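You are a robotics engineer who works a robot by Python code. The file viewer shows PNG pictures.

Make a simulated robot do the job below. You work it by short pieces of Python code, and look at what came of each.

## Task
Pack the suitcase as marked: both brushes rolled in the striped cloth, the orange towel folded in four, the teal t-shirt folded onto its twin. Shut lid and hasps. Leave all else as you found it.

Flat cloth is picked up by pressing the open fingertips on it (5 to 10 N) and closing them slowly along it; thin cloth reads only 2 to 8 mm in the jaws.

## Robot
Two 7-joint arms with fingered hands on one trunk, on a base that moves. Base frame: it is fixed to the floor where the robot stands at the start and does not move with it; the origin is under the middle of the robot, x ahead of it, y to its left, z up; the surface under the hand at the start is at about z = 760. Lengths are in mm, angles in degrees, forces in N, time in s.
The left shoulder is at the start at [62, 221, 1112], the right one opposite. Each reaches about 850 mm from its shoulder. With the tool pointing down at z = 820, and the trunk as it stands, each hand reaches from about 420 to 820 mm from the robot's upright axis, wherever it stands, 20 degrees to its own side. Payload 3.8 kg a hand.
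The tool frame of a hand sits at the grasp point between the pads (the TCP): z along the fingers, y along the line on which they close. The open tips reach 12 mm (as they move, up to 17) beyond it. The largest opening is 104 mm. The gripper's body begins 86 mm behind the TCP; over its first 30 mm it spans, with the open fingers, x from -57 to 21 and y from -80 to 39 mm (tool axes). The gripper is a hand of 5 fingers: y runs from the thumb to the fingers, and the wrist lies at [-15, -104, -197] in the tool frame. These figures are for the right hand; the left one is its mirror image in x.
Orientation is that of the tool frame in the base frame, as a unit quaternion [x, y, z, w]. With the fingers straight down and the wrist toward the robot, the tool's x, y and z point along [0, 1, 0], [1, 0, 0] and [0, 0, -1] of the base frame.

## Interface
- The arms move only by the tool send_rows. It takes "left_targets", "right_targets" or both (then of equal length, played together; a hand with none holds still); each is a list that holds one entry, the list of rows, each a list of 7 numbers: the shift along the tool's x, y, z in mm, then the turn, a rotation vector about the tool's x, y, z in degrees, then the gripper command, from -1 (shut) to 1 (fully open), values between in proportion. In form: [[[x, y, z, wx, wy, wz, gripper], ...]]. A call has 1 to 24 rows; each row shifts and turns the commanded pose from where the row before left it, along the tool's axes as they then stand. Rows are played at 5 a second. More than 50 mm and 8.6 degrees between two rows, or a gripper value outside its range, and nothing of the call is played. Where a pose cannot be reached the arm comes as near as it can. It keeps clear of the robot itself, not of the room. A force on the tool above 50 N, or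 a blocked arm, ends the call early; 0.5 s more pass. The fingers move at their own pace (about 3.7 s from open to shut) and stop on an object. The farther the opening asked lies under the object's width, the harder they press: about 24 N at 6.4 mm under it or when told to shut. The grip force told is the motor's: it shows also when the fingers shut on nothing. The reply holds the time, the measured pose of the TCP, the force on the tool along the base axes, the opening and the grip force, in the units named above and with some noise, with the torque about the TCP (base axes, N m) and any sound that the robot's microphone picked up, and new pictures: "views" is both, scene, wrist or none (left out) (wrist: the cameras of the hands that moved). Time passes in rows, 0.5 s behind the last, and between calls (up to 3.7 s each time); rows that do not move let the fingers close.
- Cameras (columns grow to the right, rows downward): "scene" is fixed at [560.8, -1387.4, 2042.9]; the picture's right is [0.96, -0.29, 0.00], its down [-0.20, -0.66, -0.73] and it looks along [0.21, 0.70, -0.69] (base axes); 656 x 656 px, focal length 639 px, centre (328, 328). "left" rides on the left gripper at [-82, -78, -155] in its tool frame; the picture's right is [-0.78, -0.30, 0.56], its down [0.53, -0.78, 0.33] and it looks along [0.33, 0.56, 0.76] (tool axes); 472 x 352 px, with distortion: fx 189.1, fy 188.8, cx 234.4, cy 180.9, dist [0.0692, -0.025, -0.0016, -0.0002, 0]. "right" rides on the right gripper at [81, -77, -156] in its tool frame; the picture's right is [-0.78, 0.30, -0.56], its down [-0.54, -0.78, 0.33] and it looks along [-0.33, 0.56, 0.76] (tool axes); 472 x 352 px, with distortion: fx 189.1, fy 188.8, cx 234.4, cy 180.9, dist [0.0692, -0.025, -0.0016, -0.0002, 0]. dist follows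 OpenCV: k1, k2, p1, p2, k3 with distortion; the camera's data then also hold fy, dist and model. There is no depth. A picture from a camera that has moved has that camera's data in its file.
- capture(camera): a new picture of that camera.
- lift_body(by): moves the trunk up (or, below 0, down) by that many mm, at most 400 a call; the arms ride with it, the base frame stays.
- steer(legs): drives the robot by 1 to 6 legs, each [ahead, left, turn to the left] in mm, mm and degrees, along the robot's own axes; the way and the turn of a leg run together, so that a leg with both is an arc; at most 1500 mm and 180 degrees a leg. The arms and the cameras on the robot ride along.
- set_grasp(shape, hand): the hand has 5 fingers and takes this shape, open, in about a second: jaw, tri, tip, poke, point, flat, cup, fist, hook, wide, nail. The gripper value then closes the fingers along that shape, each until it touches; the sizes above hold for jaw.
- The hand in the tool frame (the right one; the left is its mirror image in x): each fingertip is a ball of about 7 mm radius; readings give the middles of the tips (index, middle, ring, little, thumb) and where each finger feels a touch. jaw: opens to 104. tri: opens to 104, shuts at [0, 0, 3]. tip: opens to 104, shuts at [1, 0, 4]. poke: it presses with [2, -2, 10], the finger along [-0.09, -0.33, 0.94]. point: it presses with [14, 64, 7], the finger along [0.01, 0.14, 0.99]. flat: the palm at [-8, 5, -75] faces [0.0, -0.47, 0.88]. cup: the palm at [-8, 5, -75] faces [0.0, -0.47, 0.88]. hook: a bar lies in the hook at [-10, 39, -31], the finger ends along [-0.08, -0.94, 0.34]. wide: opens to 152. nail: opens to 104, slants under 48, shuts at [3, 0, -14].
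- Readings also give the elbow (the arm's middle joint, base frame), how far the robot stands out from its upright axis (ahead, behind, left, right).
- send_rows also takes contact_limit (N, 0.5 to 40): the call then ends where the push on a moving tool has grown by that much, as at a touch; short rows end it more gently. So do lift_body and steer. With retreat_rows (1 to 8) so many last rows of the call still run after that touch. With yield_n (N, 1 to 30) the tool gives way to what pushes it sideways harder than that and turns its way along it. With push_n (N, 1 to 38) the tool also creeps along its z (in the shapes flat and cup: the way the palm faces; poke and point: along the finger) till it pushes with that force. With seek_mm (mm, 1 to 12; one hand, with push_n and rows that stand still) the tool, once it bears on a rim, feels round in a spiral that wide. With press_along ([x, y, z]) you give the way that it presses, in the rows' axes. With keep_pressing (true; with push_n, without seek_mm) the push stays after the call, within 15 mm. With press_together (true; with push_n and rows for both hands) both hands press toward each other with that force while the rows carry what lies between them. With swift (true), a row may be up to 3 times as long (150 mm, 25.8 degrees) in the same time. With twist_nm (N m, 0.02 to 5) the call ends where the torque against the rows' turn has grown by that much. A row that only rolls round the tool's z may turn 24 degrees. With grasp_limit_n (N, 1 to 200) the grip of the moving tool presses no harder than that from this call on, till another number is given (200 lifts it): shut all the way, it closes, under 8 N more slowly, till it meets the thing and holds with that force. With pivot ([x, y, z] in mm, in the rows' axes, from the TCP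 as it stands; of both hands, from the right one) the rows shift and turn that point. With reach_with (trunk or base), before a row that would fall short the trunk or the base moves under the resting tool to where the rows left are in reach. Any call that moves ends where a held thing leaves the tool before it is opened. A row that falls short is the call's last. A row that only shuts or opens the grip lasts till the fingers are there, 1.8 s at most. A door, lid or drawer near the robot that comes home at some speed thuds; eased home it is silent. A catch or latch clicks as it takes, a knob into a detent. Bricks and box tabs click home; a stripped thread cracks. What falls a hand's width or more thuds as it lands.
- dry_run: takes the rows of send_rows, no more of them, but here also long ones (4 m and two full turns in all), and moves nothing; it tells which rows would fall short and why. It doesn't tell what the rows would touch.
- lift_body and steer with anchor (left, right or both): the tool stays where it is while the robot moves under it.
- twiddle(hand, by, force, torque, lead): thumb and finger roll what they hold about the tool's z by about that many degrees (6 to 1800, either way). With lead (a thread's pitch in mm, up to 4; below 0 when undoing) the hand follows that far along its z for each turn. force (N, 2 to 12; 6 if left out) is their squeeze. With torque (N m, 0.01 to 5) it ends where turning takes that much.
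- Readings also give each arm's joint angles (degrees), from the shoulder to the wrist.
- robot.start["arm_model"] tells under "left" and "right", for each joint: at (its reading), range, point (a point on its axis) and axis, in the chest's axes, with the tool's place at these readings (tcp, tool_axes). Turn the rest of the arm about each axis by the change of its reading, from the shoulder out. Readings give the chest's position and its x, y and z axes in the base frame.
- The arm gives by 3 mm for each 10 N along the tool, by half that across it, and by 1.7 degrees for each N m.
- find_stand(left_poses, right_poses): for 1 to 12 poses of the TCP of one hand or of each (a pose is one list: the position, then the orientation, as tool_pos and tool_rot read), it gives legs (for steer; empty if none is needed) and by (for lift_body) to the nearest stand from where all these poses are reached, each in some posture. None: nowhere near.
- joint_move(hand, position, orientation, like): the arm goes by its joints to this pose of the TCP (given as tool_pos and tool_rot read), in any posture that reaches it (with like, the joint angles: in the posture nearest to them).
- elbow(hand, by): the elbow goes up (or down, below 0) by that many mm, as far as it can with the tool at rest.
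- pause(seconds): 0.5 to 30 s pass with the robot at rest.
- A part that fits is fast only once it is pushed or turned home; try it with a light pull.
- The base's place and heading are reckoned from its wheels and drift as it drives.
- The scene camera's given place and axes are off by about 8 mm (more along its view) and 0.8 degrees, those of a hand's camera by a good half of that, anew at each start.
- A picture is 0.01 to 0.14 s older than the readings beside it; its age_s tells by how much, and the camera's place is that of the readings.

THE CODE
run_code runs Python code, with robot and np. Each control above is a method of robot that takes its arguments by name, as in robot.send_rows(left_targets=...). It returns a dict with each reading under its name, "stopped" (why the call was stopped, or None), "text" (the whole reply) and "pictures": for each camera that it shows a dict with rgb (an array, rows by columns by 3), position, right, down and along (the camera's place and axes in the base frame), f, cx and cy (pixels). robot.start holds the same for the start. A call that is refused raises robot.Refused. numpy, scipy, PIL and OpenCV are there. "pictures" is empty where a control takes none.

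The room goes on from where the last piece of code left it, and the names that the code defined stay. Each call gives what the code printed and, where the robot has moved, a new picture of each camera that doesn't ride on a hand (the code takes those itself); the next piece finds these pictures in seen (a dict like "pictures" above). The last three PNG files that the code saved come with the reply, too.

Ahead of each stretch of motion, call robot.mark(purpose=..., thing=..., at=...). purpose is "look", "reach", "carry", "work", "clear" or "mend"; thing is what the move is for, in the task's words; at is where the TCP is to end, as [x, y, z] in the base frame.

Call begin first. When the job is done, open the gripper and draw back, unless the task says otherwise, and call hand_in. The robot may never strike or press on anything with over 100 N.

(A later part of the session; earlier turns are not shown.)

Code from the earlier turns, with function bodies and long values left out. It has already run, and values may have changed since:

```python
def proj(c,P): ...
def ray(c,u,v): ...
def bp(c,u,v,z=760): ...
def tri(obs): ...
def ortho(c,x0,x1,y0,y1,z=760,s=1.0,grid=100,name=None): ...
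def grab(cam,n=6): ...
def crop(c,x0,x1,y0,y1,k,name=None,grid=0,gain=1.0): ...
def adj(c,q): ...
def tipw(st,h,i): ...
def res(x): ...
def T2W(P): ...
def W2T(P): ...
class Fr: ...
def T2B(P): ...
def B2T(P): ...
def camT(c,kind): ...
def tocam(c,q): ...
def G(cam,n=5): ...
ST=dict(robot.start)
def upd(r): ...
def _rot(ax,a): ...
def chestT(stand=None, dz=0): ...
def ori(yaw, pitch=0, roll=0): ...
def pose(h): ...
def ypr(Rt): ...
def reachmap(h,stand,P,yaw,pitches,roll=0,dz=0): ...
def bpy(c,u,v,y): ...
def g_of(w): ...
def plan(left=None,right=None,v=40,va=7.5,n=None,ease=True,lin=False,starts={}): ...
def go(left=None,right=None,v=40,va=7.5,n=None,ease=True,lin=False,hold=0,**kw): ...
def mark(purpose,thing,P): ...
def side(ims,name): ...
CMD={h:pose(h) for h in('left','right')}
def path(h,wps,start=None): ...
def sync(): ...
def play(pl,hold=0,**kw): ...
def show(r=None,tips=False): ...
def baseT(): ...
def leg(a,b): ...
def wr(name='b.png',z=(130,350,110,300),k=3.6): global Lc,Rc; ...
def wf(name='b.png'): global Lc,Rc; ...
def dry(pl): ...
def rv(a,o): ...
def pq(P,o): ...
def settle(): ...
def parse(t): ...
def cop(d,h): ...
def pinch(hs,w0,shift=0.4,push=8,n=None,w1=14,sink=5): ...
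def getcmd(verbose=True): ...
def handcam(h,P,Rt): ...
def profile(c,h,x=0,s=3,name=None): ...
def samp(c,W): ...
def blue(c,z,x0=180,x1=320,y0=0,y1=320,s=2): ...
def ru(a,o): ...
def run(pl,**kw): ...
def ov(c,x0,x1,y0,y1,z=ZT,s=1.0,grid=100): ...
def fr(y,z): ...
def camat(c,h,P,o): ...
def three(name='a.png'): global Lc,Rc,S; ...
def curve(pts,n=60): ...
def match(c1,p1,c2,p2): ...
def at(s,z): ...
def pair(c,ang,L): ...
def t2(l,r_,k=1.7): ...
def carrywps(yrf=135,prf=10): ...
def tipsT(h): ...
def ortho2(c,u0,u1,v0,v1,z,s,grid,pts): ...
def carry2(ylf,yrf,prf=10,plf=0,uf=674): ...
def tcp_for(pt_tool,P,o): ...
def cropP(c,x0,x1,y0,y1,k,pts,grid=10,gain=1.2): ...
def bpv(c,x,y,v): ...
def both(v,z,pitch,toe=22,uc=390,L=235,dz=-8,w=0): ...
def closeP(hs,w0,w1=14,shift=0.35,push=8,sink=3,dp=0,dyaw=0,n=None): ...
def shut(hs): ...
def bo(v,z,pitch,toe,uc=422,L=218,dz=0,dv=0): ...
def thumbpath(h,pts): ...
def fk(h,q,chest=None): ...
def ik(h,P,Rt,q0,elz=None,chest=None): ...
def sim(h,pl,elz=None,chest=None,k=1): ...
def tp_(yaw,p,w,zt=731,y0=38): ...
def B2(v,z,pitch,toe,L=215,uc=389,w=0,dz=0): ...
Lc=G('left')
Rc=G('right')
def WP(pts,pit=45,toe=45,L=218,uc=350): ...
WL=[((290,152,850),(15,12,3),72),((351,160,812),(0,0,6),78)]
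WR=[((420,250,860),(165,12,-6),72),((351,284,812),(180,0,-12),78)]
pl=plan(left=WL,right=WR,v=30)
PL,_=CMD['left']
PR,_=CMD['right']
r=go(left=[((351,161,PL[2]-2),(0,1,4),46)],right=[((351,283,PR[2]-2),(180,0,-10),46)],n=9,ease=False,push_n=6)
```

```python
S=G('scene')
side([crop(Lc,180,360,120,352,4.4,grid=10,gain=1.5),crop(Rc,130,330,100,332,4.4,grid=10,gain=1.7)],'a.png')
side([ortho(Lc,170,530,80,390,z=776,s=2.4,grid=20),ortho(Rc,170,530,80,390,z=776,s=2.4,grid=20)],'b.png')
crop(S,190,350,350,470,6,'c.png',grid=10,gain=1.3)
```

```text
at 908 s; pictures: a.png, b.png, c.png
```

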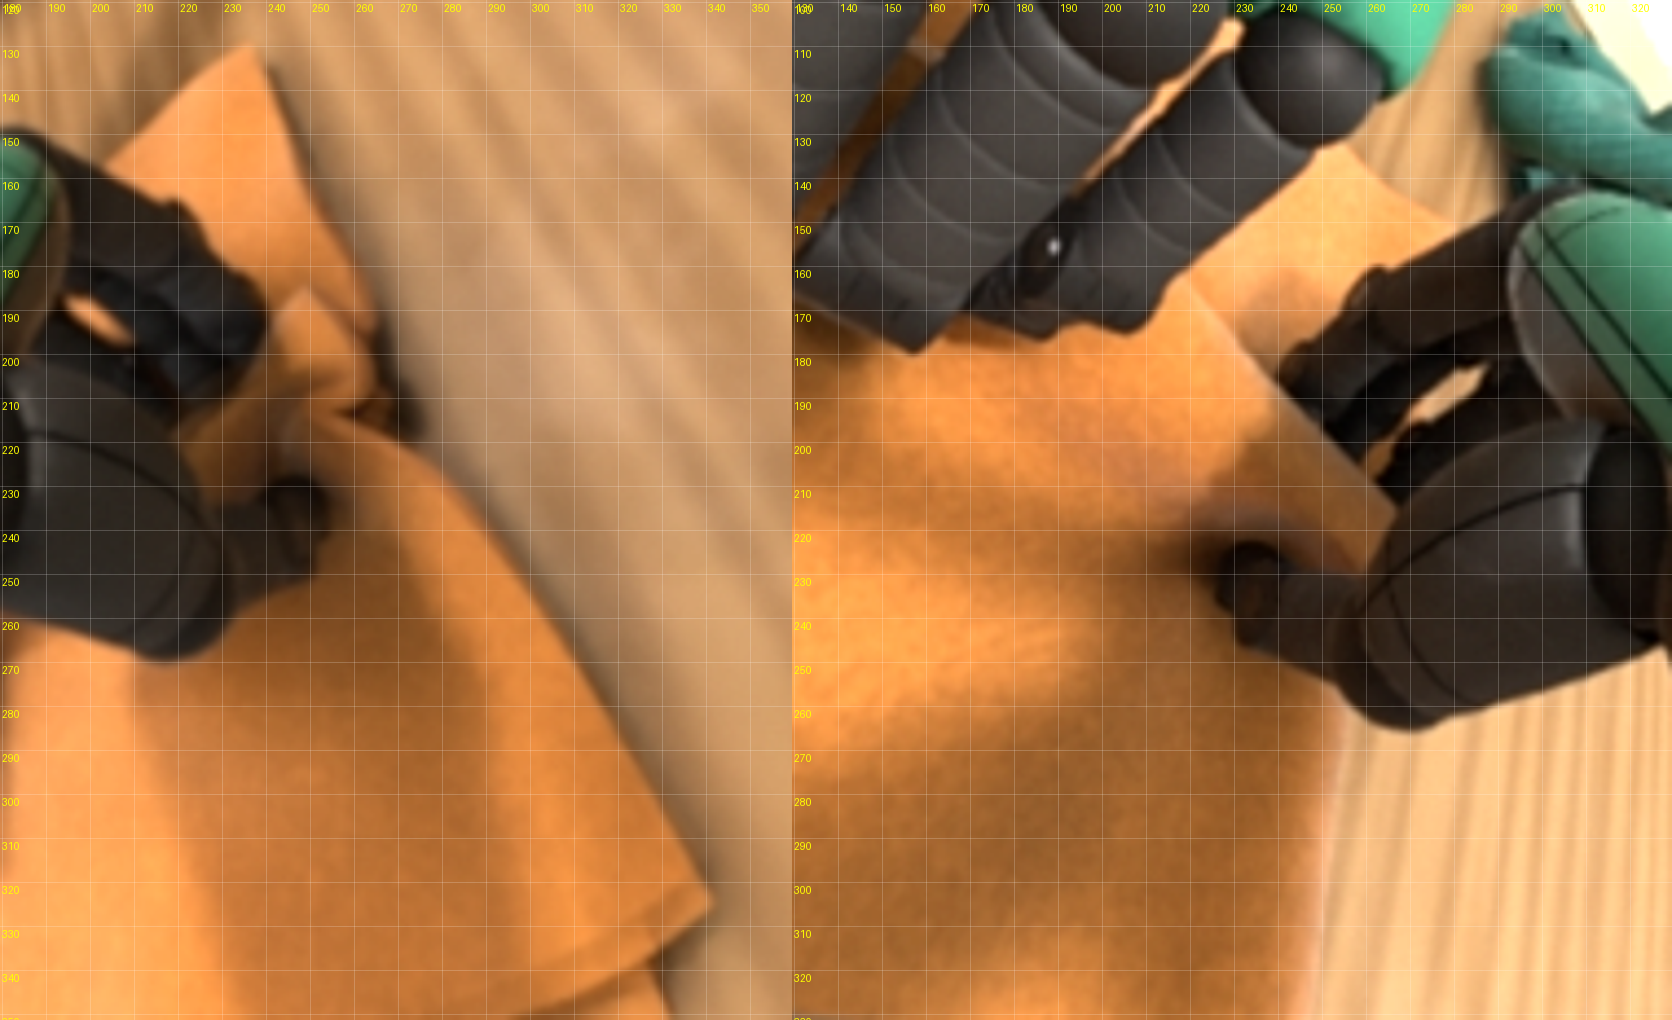

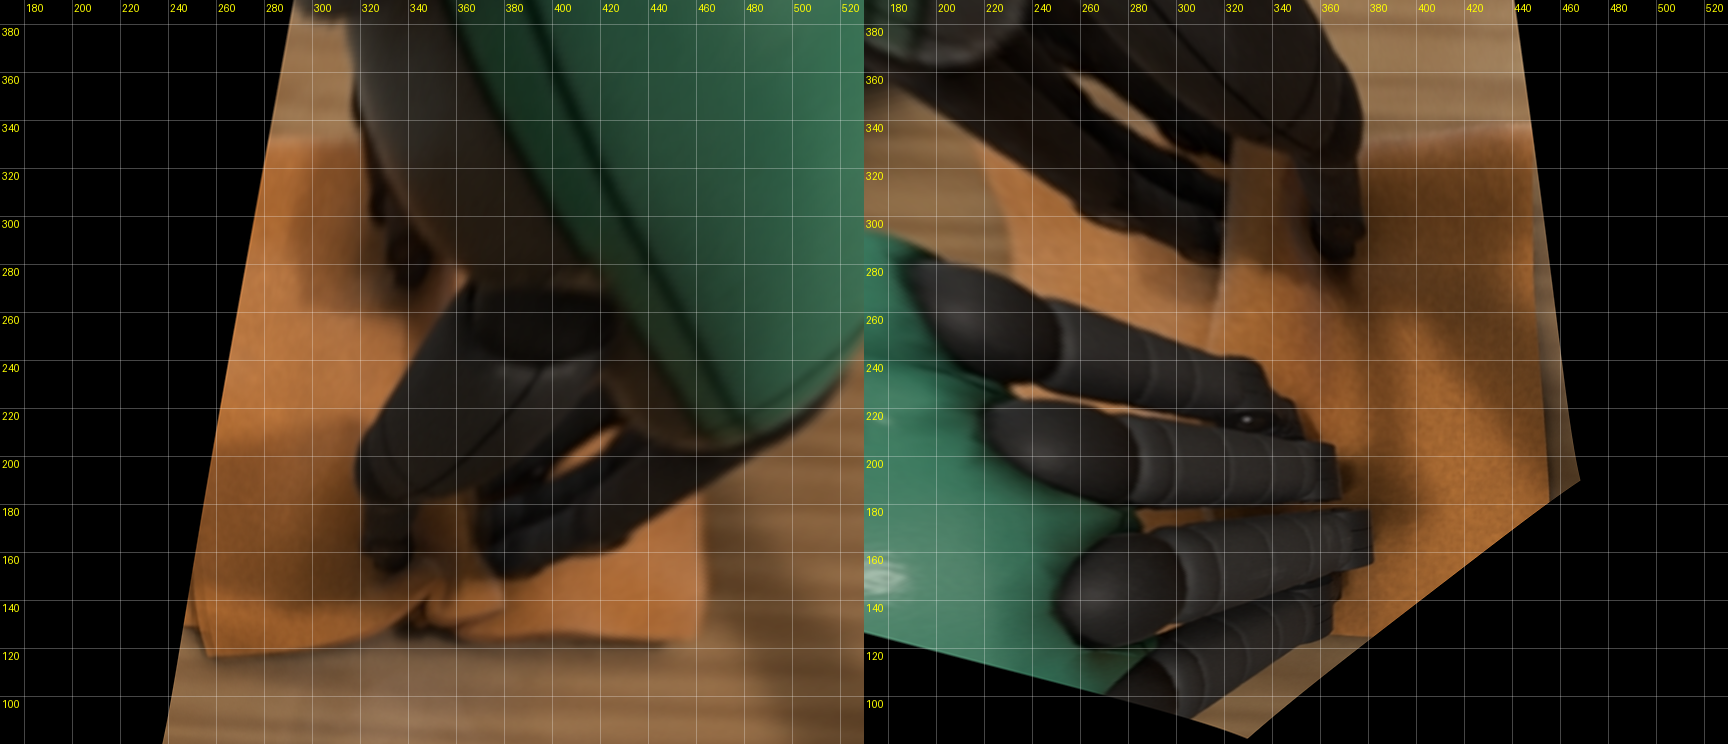

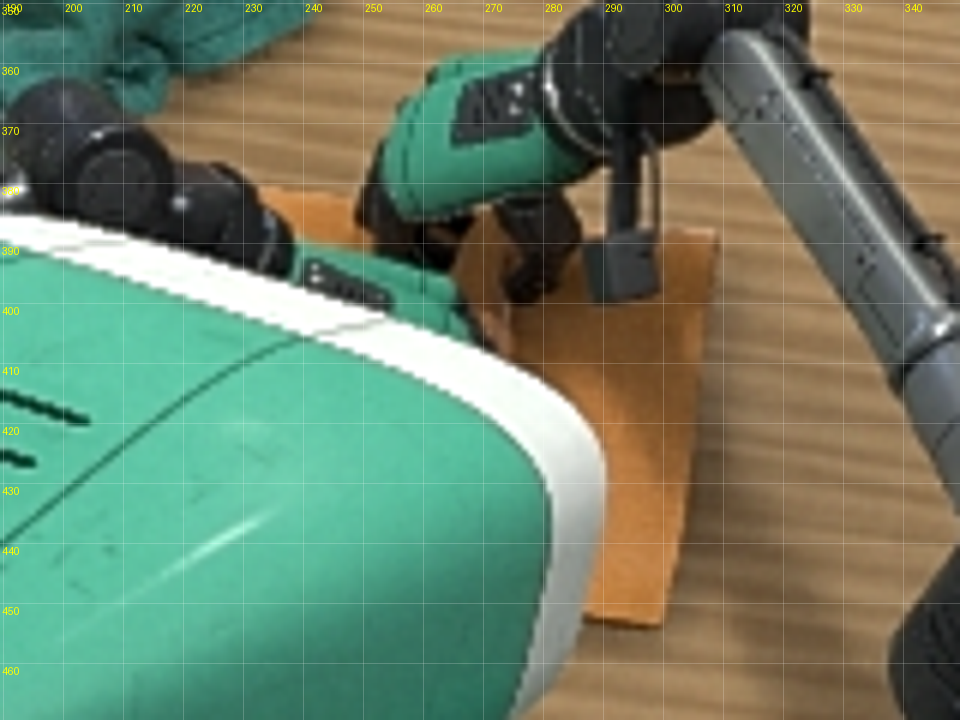

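```python
PL,_=CMD['left'];PR,_=CMD['right']
r=go(left=[((353,161,PL[2]-1),(0,1,4),12)],right=[((349,283,PR[2]-1),(180,0,-10),12)],n=7,ease=False,push_n=4)
r=go(left=[(None,None,0)],right=[(None,None,0)],n=1,hold=1);show(r)
getcmd()
mark('carry','orange towel',(351,283,840))
r=run(plan(left=[((351,160,835),(0,0,6),0)],right=[((351,285,835),(180,0,-10),0)],n=5));show(r)
print(tipsT('left'),tipsT('right'))
wf('w0.png')
```

```text
L [353.7 161.9 781.4] ypr [0.1 1.  4.4] w 9.9 gf 24.1 F [-0.2  1.   6.2] q [54, 35, -49, 96, 78, -71, -47]
R [349.5 283.  780.8] ypr [-179.7    0.   -10.3] w 10.5 gf 23.8 F [-1.6 -1.1  5.6] q [76, 5, -63, 49, 83, -63, -65]
t 910.8 stopped None {'left_mean force': [0.25, 1.12, 5.45], 'right_mean force': [-2.07, -1.07, 5.6]}
left cmd [353.1 161.2 778.5] [0.1 0.9 3.9] tracked [353.2 161.2 780.6] meas [353.7 161.9 781.4]
right cmd [351.1 283.8 776.2] [-180.    -0.4  -10.2] tracked [349.5 281.8 779.8] meas [349.5 283.  780.8]
L [351.1 160.5 834.6] ypr [-0.1  0.   6. ] w 8.7 gf 24.5 F [-0.   2.7 -0.1] q [58, 36, -47, 101, 78, -76, -42]
R [350.9 283.5 835.2] ypr [-179.6    0.1  -10. ] w 8.1 gf 23.7 F [-1.2 -3.9 -0.9] q [80, 7, -61, 54, 83, -68, -60]
t 912.3 stopped None {}
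[[365.9 153.3 830. ]
 [363.6 171.7 832.1]
 [358.1 188.9 837.5]
 [359.6 201.6 850.7]
 [344.3 159.9 833.7]] [[336.7 280.4 830.2]
 [337.8 296.2 833.3]
 [342.3 310.3 838.4]
 [342.3 322.7 855.8]
 [356.5 282.6 833.9]]
at 912 s; pictures: scene, w0.png
```

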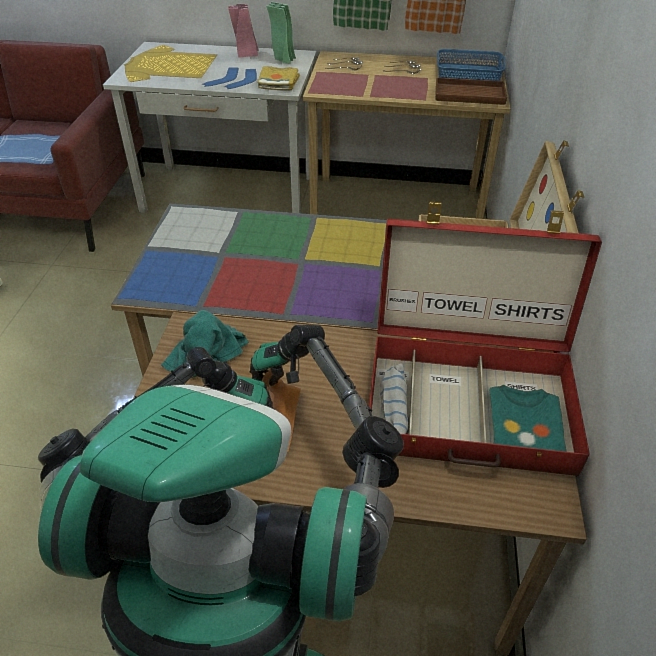

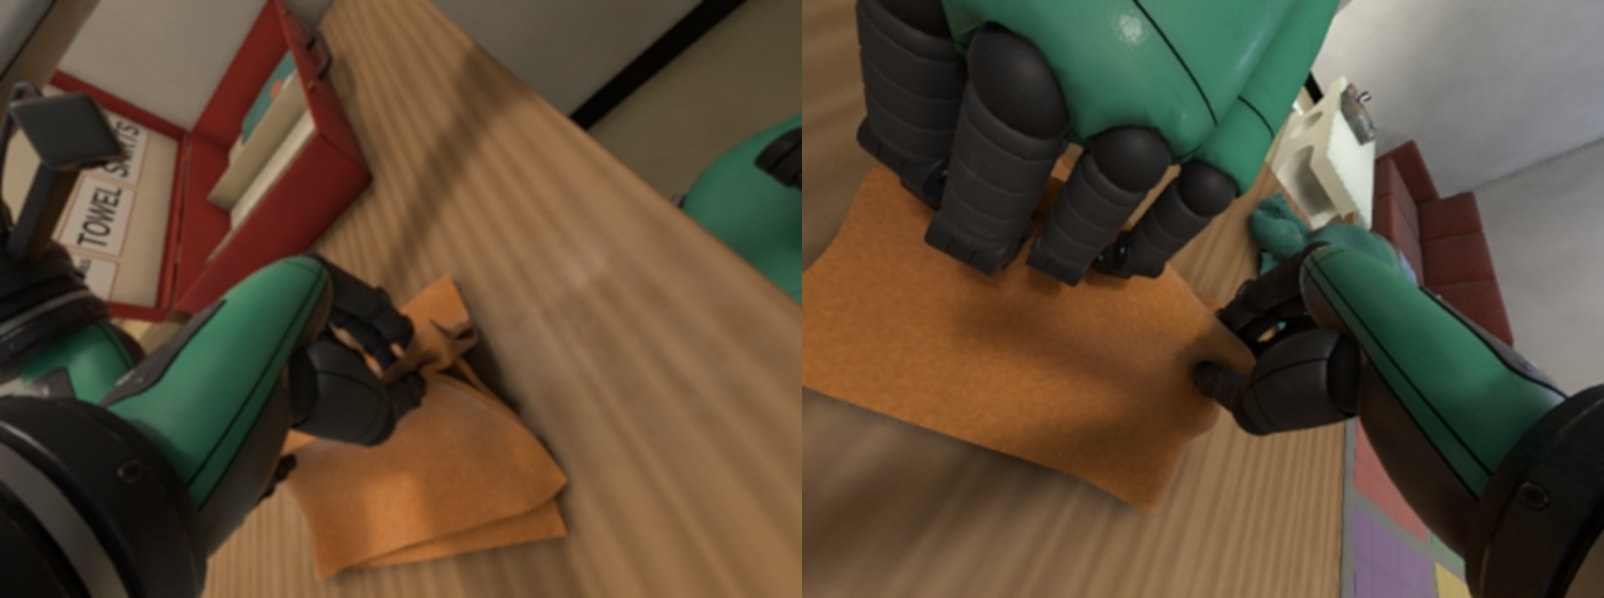

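```python
mark('carry','orange towel',(420,283,985))
pl=plan(left=[((355,162,900),(0,0,6),0),((420,163,985),(0,0,7),0)],right=[((355,281,900),(180,0,-9),0),((420,282,985),(180,0,-8),0)],v=25)
r=run(pl);show(r)
wf('w0.png');S=G('scene');crop(S,220,380,320,460,6,'c.png',grid=10,gain=1.3)
```

```text
L [420.6 163.1 984.4] ypr [-0.4 -0.3  6.7] w 8.4 gf 24.4 F [-0.8 -0.6  0.1] q [77, 23, -46, 96, 80, -88, -28]
R [420.3 281.9 984.9] ypr [179.9  -0.2  -8.1] w 8.1 gf 24.3 F [-0.9 -0.7 -0.9] q [92, 15, -55, 58, 90, -84, -55]
t 914.4 stopped None {}
at 916 s; pictures: scene, w0.png, c.png
```

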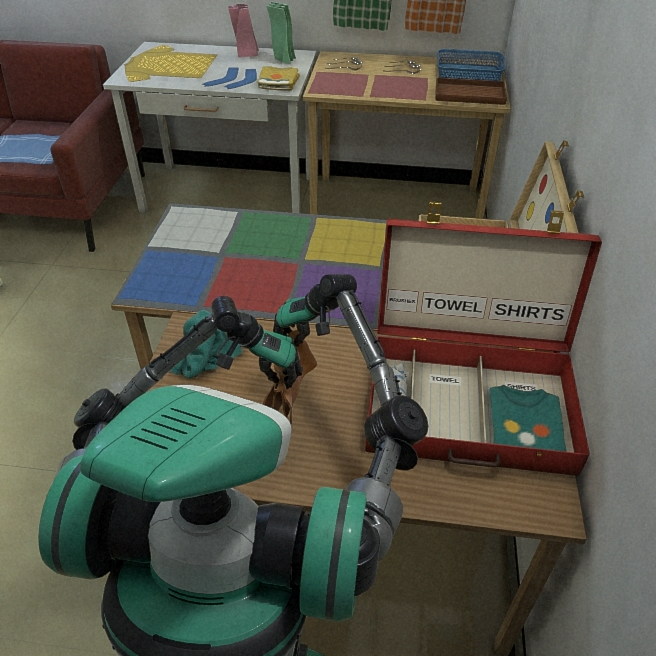

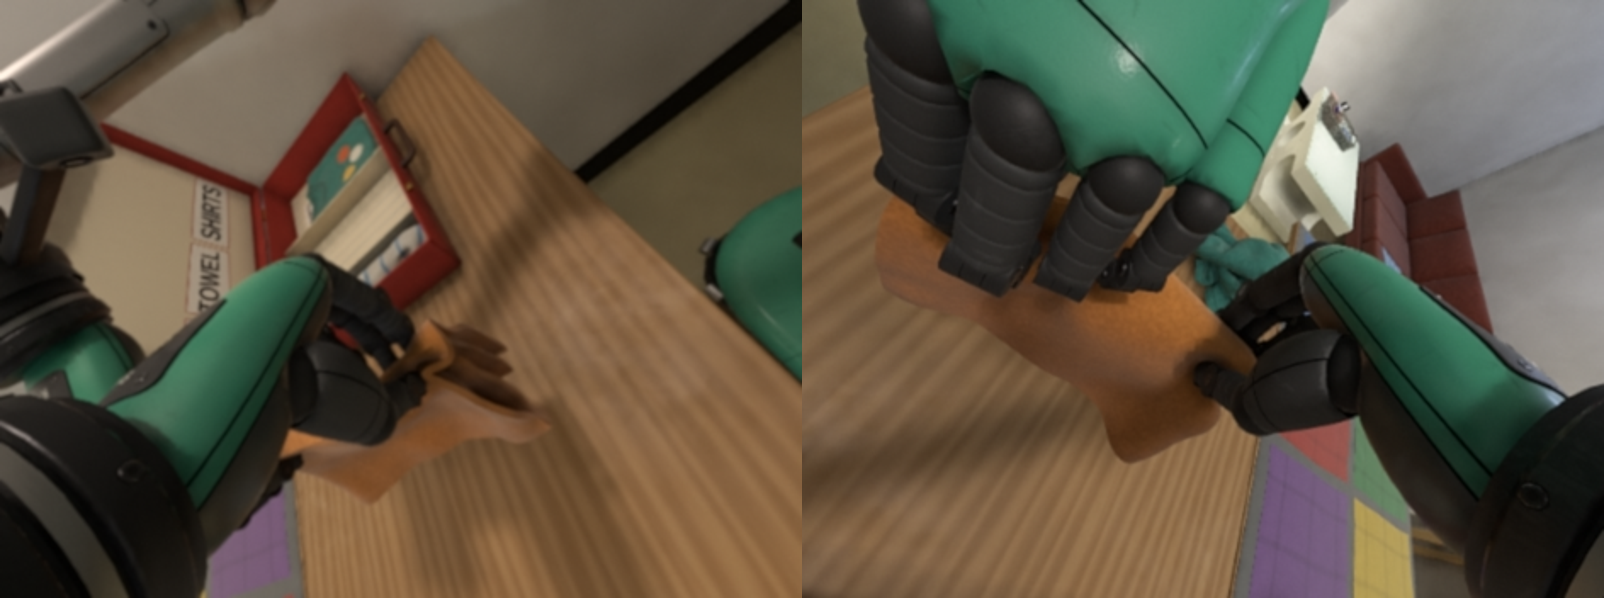

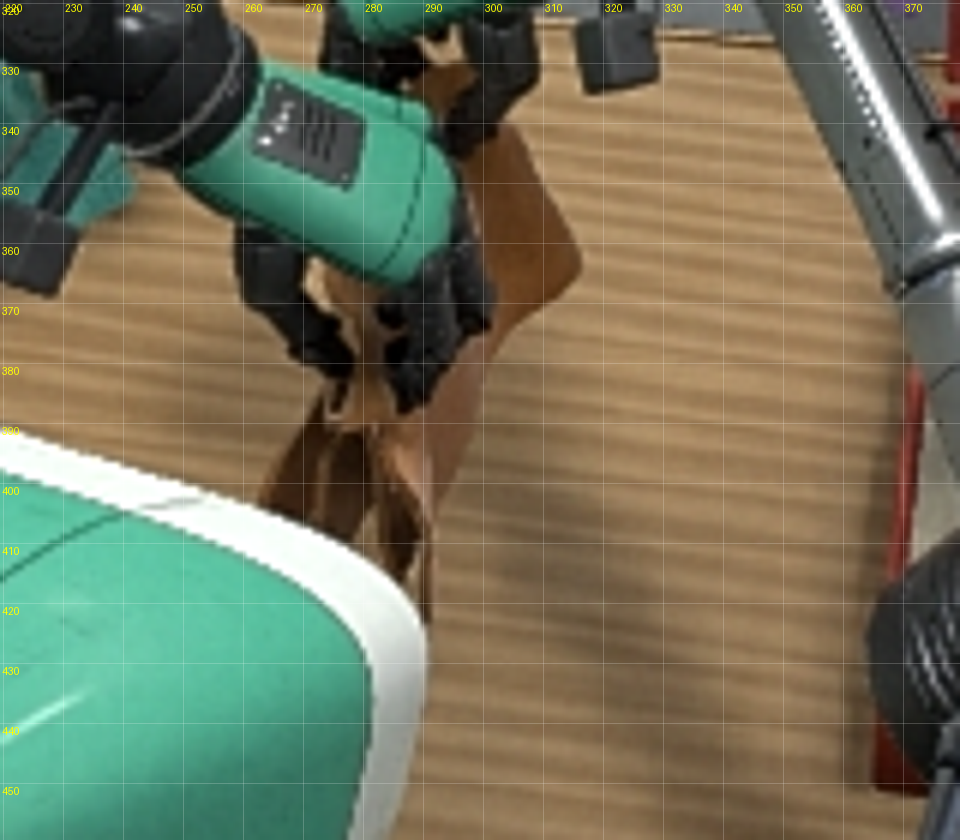

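```python
print(baseT())
WL=[((960-231,232,960),(0,22,7),0),((955-231,232,895),(0,26,7),0),((860-231,232,850),(0,28,7),0),((785-231,232,815),(0,28,7),0)]
WR=[((960-231,351,960),(180,-22,-8),0),((955-231,351,895),(180,-26,-8),0),((860-231,351,850),(180,-28,-8),0),((785-231,351,815),(180,-28,-8),0)]
pl=plan(left=WL,right=WR,v=40);print(dry(pl))
sim('right',pl,k=2);sim('left',pl,k=3)
```

```text
(np.float64(389.0016526908028), np.float64(-346.17767551931263), np.float64(87.95))
left hand would fall short: row 9, 10, 11 (row 9: joint 2 at its end (1 is at the shoulder); short by 6.0 mm and 1.0 degrees; another posture of the arm reaches the last pose; with reach_with the robot looks for a place from which the rows are in reach)
right hand would fall short: row 7, 8, 9, 10 (row 7: the arm is stretched; short by 9.0 mm and 1.0 degrees; the last pose is in reach with the trunk moved by -150.0 mm; with reach_with the robot looks for a place from which the rows are in reach)
0 [92, 16, -54, 57, 90, -86, -58] 0.0 [ 681.   -6. 1075.]
2 [95, 20, -54, 49, 90, -91, -68] 0.0 [ 701.  -10. 1089.]
4 [99, 20, -56, 35, 88, -94, -79] 0.0 [ 700.  -10. 1110.]
6 [106, 13, -59, 11, 85, -94, -94] 1.7 [ 665.   -4. 1146.]
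8 [106, 15, -60, 11, 82, -93, -97] 6.6 [ 675.   -6. 1144.]
10 [106, 16, -60, 11, 78, -91, -98] 8.5 [ 678.   -6. 1142.]
12 [104, 15, -61, 11, 75, -89, -98] 7.0 [ 673.   -4. 1132.]
14 [99, 13, -61, 11, 73, -84, -97] 4.5 [ 665.   -1. 1107.]
16 [97, 9, -62, 11, 72, -83, -92] 1.8 [ 641.    3. 1096.]
18 [95, 3, -63, 11, 71, -80, -87] 0.9 [ 613.    4. 1086.]
20 [93, -1, -63, 11, 70, -77, -83] 2.2 [ 590.    2. 1075.]
21 [92, -2, -63, 11, 69, -76, -82] 2.8 [ 585.    1. 1073.]
0 [78, 19, -48, 93, 79, -86, -28] 0.0 [ 104.   -1. 1012.]
3 [83, 0, -52, 70, 74, -76, -32] 0.0 [ 204.   11. 1033.]
6 [89, -17, -50, 43, 76, -66, -44] 0.0 [ 288.   -6. 1066.]
9 [98, -32, -43, 11, 83, -56, -63] 3.4 [ 351.  -41. 1113.]
12 [93, -32, -41, 11, 87, -52, -70] 4.3 [ 349.  -40. 1094.]
15 [81, -25, -42, 21, 88, -51, -76] 0.0 [ 320.  -30. 1035.]
18 [65, -6, -45, 52, 85, -55, -68] 0.0 [229. -28. 952.]
21 [59, 3, -43, 61, 87, -58, -71] 0.0 [183. -40. 925.]
at 916 s; pictures: scene
```

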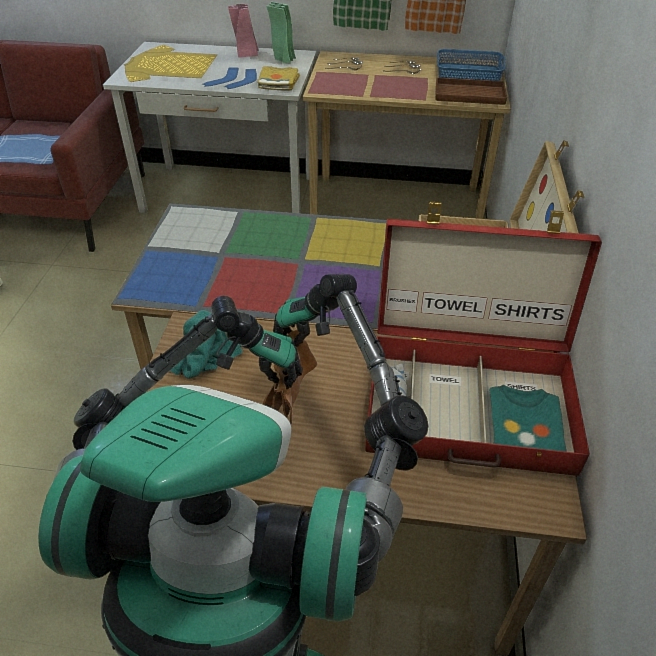

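```python
lg=leg(baseT(),(655,-346,88));print(lg)
mark('carry','orange towel',(686,282,985))
r=upd(robot.steer(legs=[lg]));print(r['stopped'],baseT())
r=upd(robot.lift_body(by=-100,anchor='both'));print(r['stopped'],B2T(ST['chest position']))
getcmd();show(r)
wf('w0.png');S=G('scene')
side([ortho(Lc,580,1140,100,520,z=846,s=1.6,grid=20),ortho(S,580,1140,100,520,z=846,s=1.6,grid=20)],'a.png')
```

```text
[9.576765394251346, -265.8259626045938, 0.04999999999999716]
None (np.float64(648.5554327327453), np.float64(-346.3654677953688), np.float64(87.35))
None [ 653.5 -274.5 1000. ]
left cmd [686.4 163.5 984.8] [-0.7 -0.1  6.9] tracked [420. 163. 985.] meas [685.4 163.4 985.5]
right cmd [686.9 282.3 985.1] [179.5  -0.   -8. ] tracked [420. 282. 985.] meas [686.2 281.9 985.8]
L [685.4 163.4 985.5] ypr [-0.8 -0.2  7. ] w 7.1 gf 23.3 F [-0.5 -0.7 -0.2] q [98, 18, -40, 97, 86, -100, -18]
R [686.2 281.9 985.8] ypr [179.3  -0.2  -8. ] w 8.1 gf 24.4 F [-0.6 -0.8 -0.7] q [110, 15, -49, 64, 92, -94, -45]
t 921.3 stopped None {}
at 922 s; pictures: scene, w0.png, a.png
```

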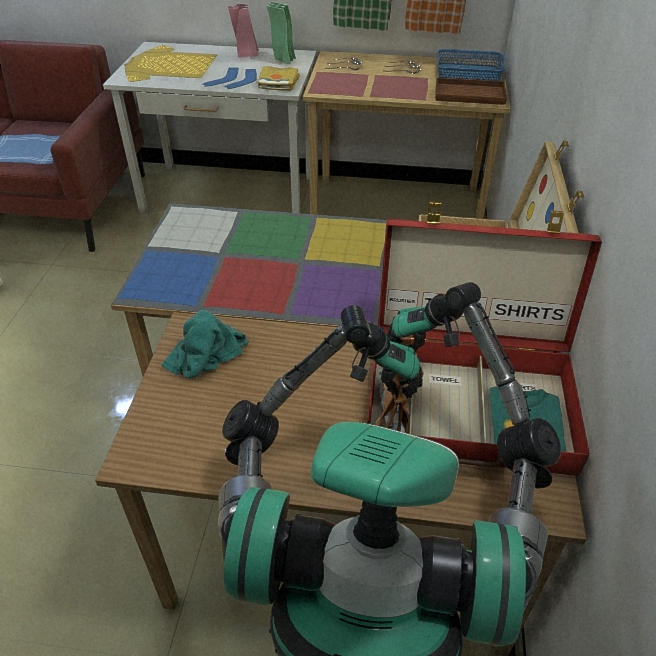

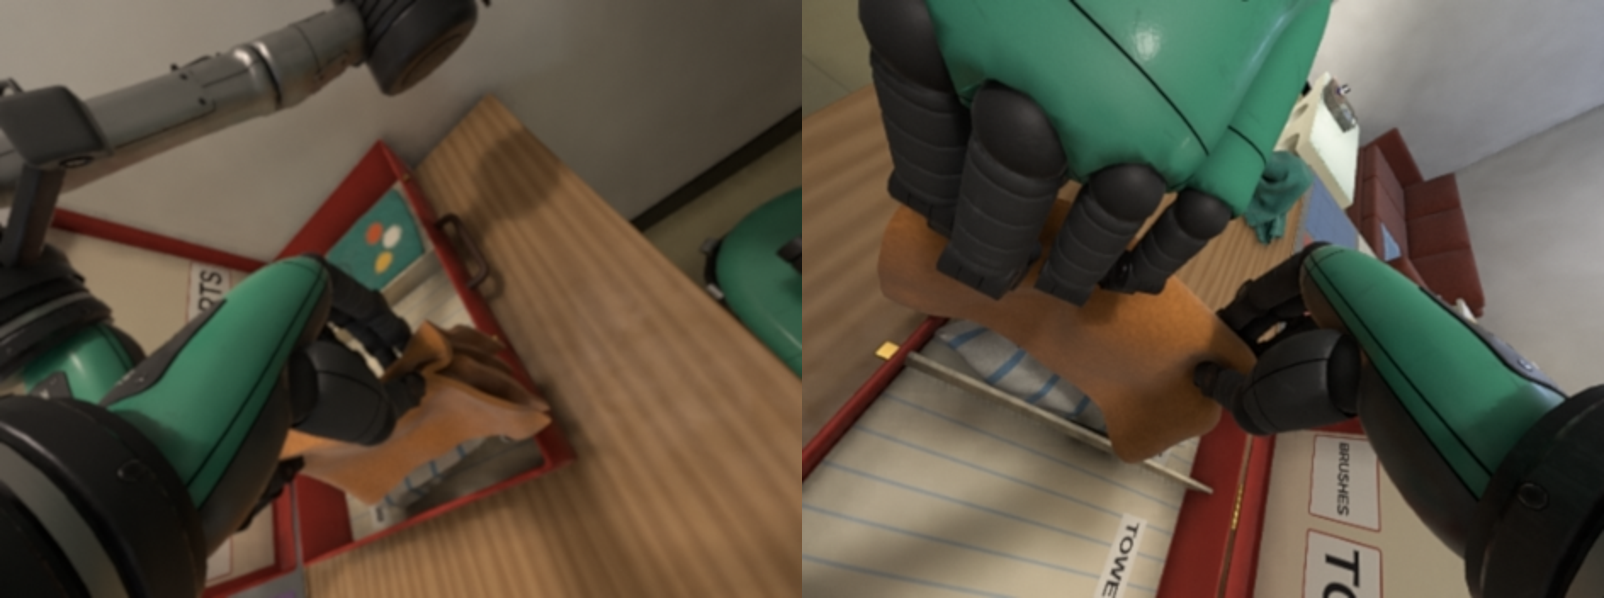

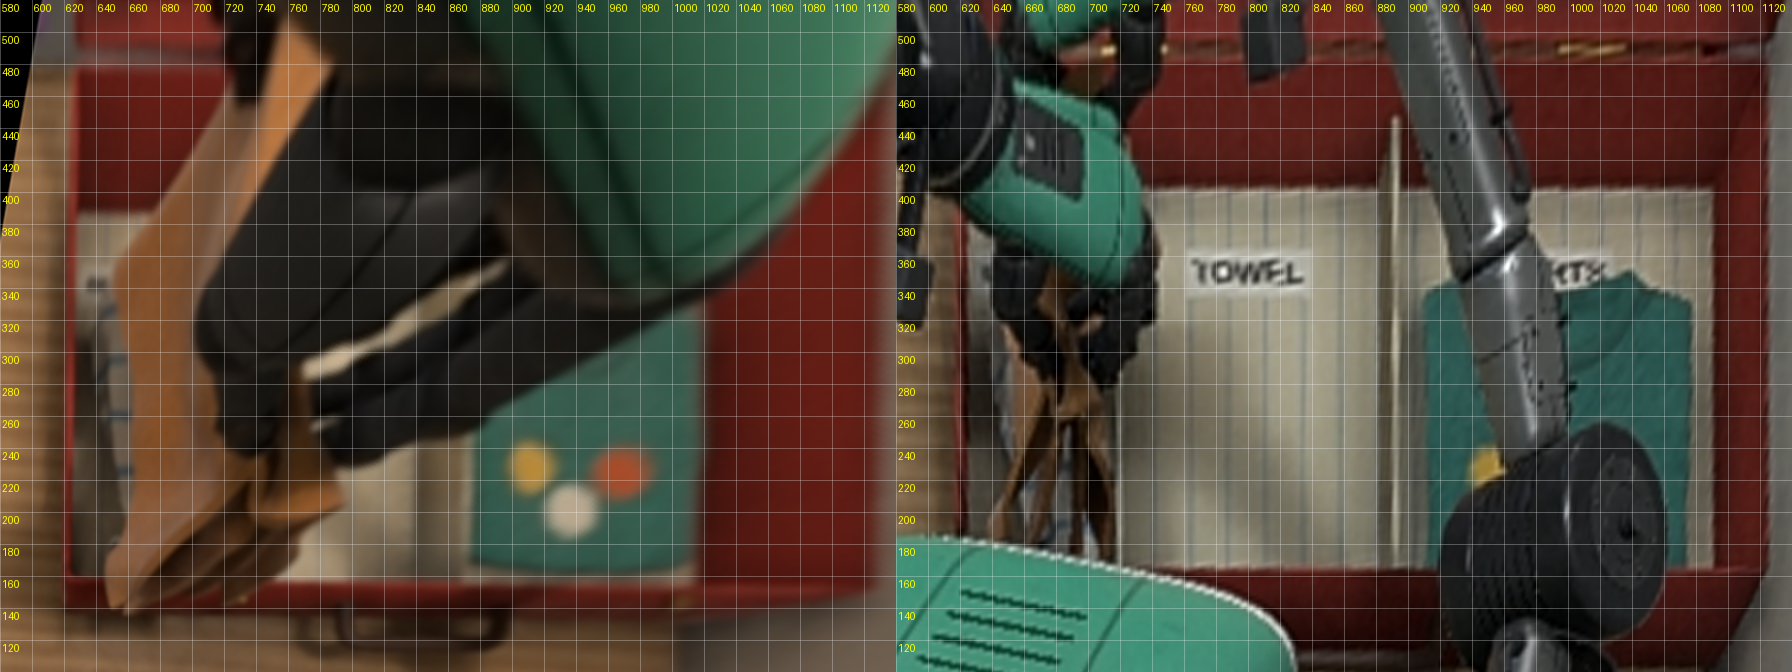

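```python
print(bp(Rc,(906-802)/1.7,352/1.7,814),bp(Rc,(1212-802)/1.7,491/1.7,814))
def TW(u,z,t,v=235,w=0,sp=119): return ((u,v,z),(0,t,7),w),((u,v+sp,z),(180,-t,-8),w)
W=[TW(820,985,12,215),TW(950,960,24),TW(950,897,27),TW(870,855,28),TW(790,815,28)]
pl=plan(left=[a for a,b in W],right=[b for a,b in W],v=40);print(dry(pl))
sim('right',pl,k=2)
```

```text
[719.9 160.3 814. ] [722.9 478.6 814. ]
every row is in reach
0 [111, 15, -50, 60, 91, -96, -48] 0.0 [ 943.   38. 1008.]
2 [116, 15, -52, 47, 89, -101, -59] 0.0 [ 943.   35. 1032.]
4 [121, 15, -56, 34, 85, -104, -71] 0.0 [ 939.   31. 1056.]
6 [127, 11, -61, 11, 79, -104, -89] 0.6 [ 917.   27. 1083.]
8 [117, 21, -63, 33, 78, -102, -81] 0.0 [ 967.   27. 1035.]
10 [110, 23, -63, 44, 77, -98, -73] 0.0 [ 976.   28. 1001.]
12 [107, 17, -65, 48, 76, -94, -65] 0.0 [948.  37. 984.]
14 [106, 11, -66, 46, 75, -92, -61] 0.0 [921.  43. 975.]
at 922 s; pictures: scene
```

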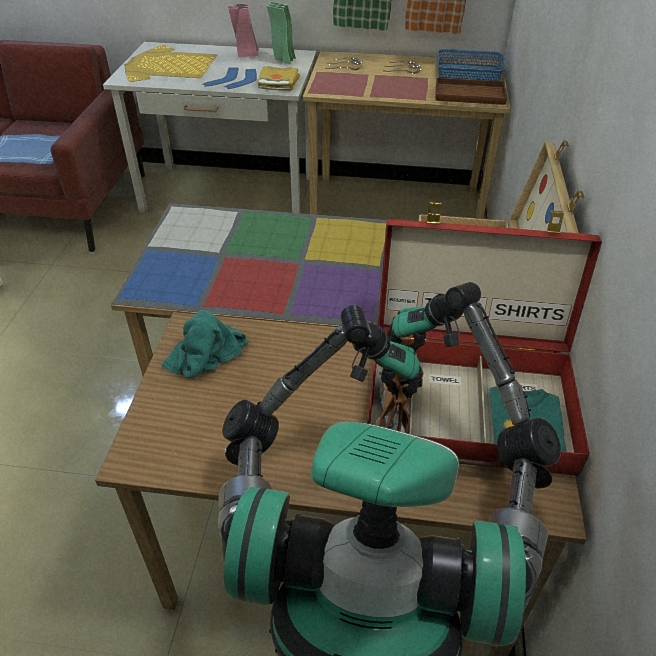

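```python
W=[TW(810,970,12,205),TW(910,945,22,230),TW(950,925,25,232)]
pl=plan(left=[a for a,b in W],right=[b for a,b in W],v=24)
mark('carry','orange towel',(790,351,815))
r=run(pl);show(r);print(B2T(ST['right_elbow']))
wf('w0.png');S=G('scene');crop(S,400,600,310,480,5,'c.png',grid=10,gain=1.3)
```

```text
L [949.  232.3 925.3] ypr [ 0.1 24.9  7.2] w 6.5 gf 23.5 F [-0.9 -0.7  0.3] q [102, -7, -61, 58, 93, -54, -37]
R [949.3 350.9 924.9] ypr [-179.8  -25.1   -7.9] w 7.4 gf 24.2 F [-0.7 -0.2 -0.6] q [117, 21, -60, 34, 76, -104, -80]
t 925.3 stopped None {}
[ 970.8   27.3 1030.9]
at 926 s; pictures: scene, w0.png, c.png
```

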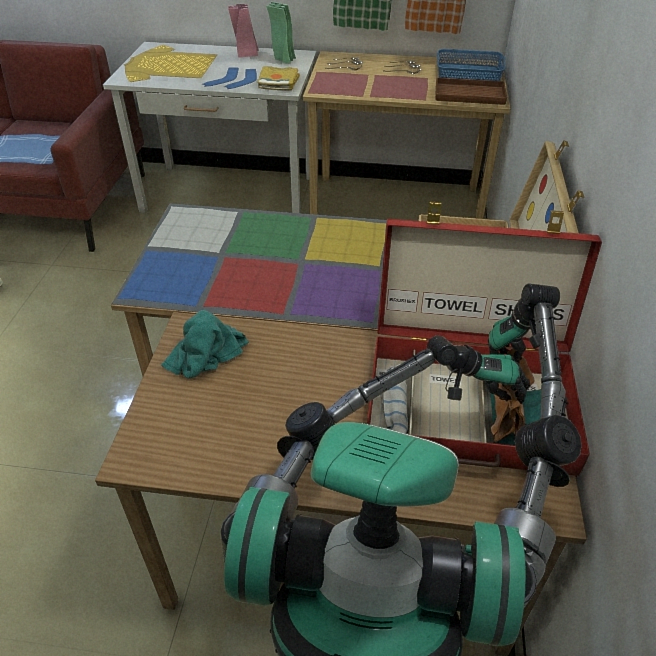

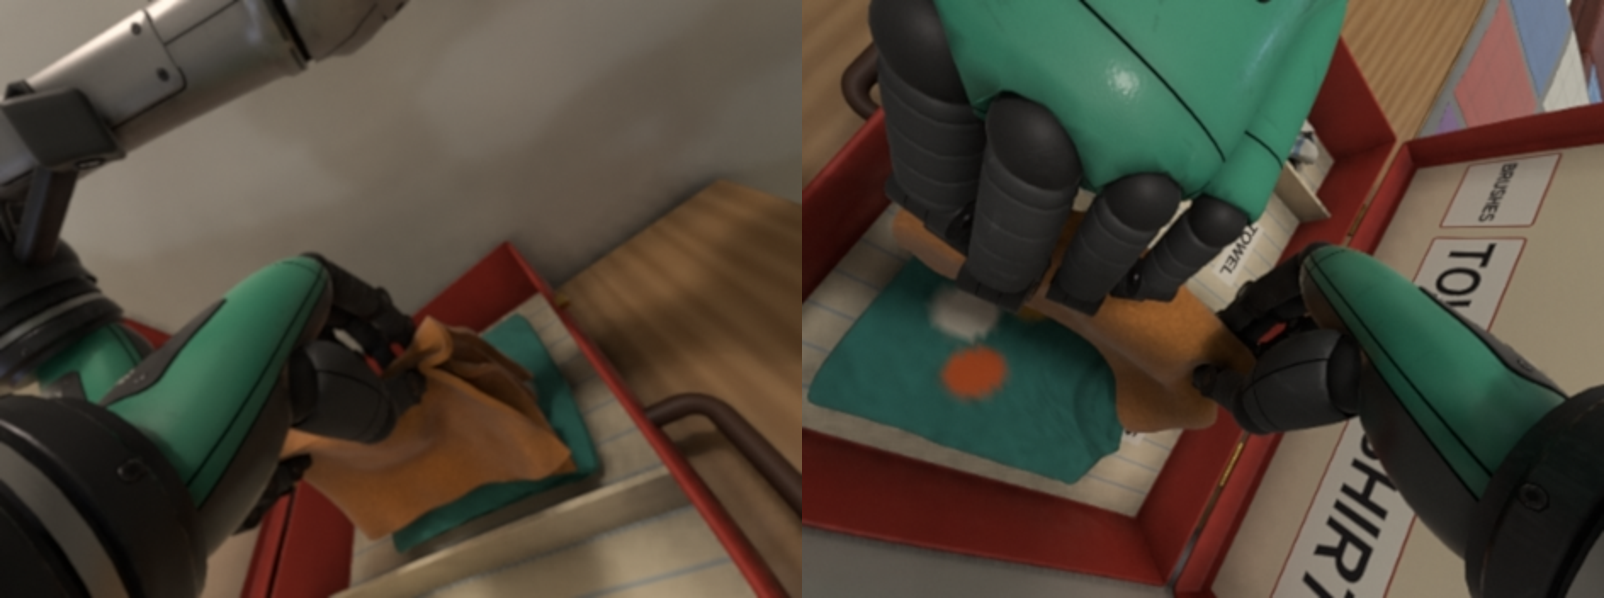

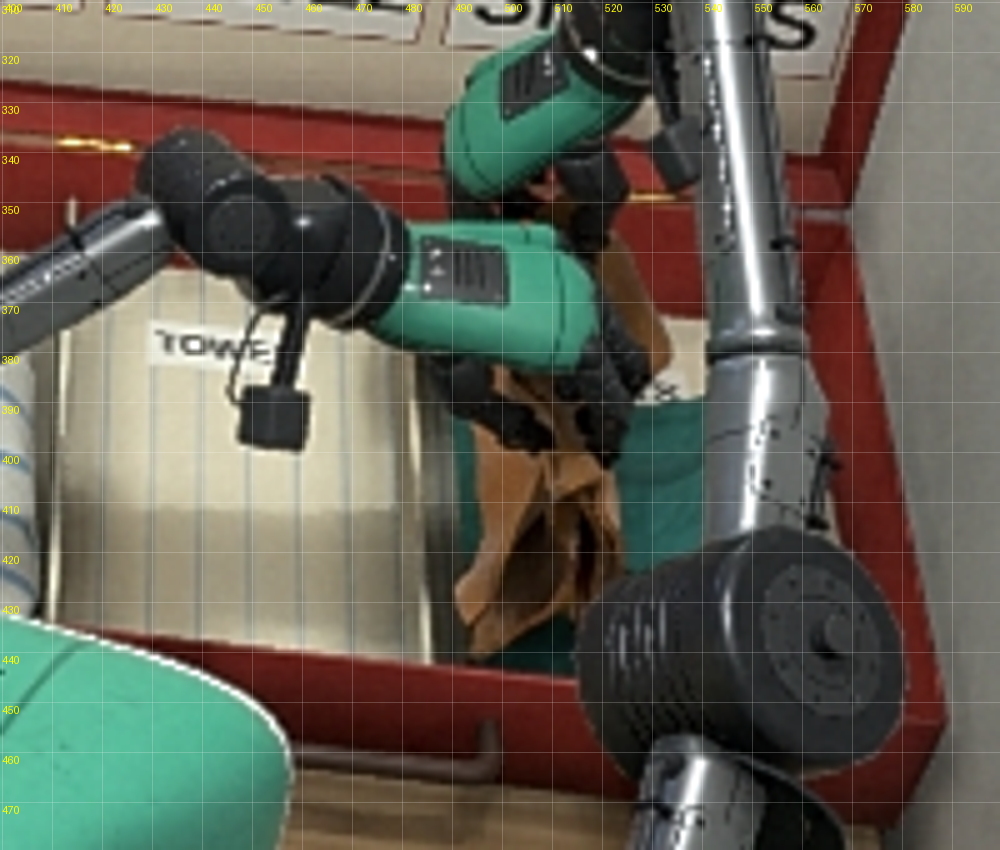

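```python
side([crop(Lc,160,400,150,352,4.5,grid=10,gain=1.5),crop(S,470,550,380,460,11,grid=10,gain=1.5)],'a.png')
for a,b in(((337.6,277.6),(493,441)),((335,266),(490,429))):
    print(tri([(Lc,*a),(S,*b)]),tri([(Lc,*a),(S,b[0]+3,b[1]-3)]))
print('divider',bp(Lc,670/1.7,472/1.7,814),bp(Lc,365/1.7,585/1.7,814),bp(S,484,442,814),bp(S,487,439,814))
print(bp(Lc,368/1.7,540/1.7,830),bp(Lc,368/1.7,540/1.7,850))
```

```text
(array([919.6, 202.3, 808.4]), [1.147962672673967, 1.1479626726736667]) (array([921.4, 203.1, 814.8]), [3.7903003841957816, 3.7903003841958016])
(array([897.8, 182. , 874.2]), [1.5050423829725135, 1.5050423829724753]) (array([899.9, 183.3, 879.4]), [6.293734550147567, 6.293734550147324])
divider [901.  158.6 814. ] [906.4 388.6 814. ] [896.1 191.2 814. ] [903.5 201.  814. ]
[926.5 368.5 830. ] [915.  344.7 850. ]
at 926 s; pictures: a.png
```

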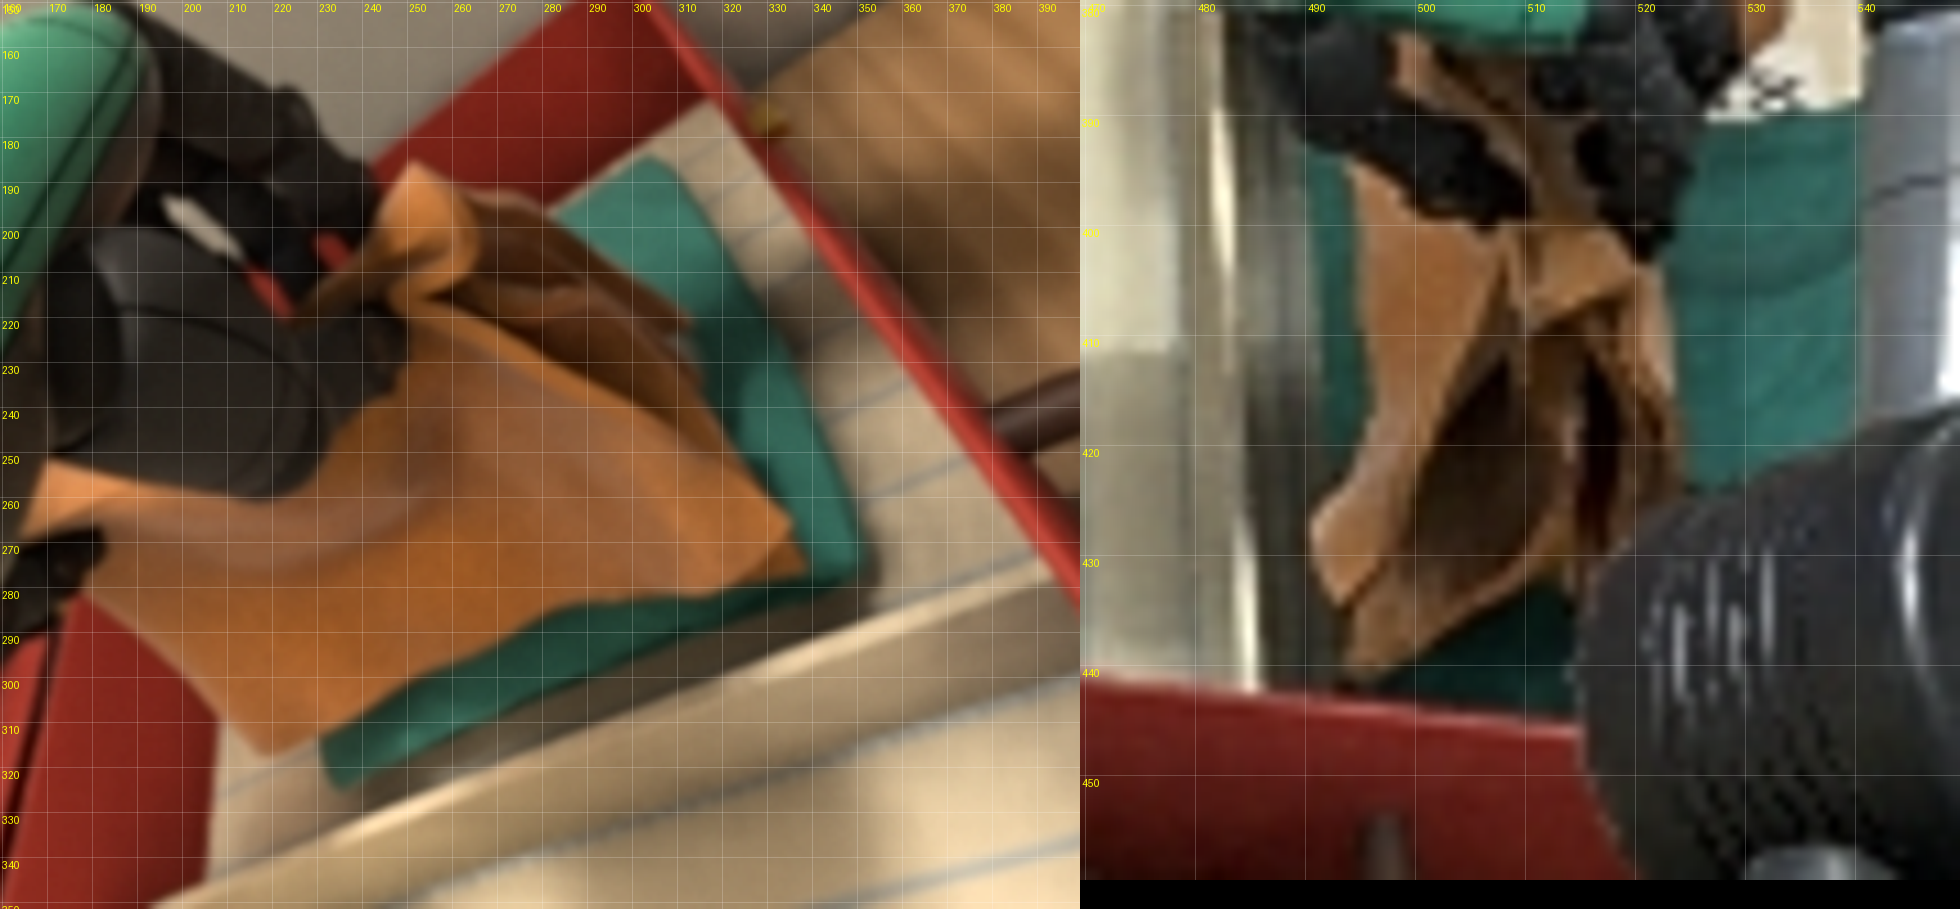

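```python
W=[TW(954,890,26,233),TW(915,866,27,235),TW(855,838,28,235),TW(786,816,28,235)]
pl=plan(left=[a for a,b in W],right=[b for a,b in W],v=16)
mark('carry','orange towel',(786,354,816))
r=run(pl);show(r)
wf('w0.png');S=G('scene');crop(S,370,540,310,470,6,'c.png',grid=10,gain=1.3)
```

```text
L [785.1 235.3 816. ] ypr [ 0.1 27.9  6.8] w 6.2 gf 24.1 F [-0.2 -0.5  0.3] q [87, 26, -66, 87, 106, -47, -49]
R [785.5 353.4 815.6] ypr [-179.8  -27.8   -8.1] w 7.4 gf 23.7 F [-0.5 -0.6 -0.2] q [105, 11, -64, 47, 73, -92, -61]
t 929.9 stopped None {}
at 930 s; pictures: scene, w0.png, c.png
```

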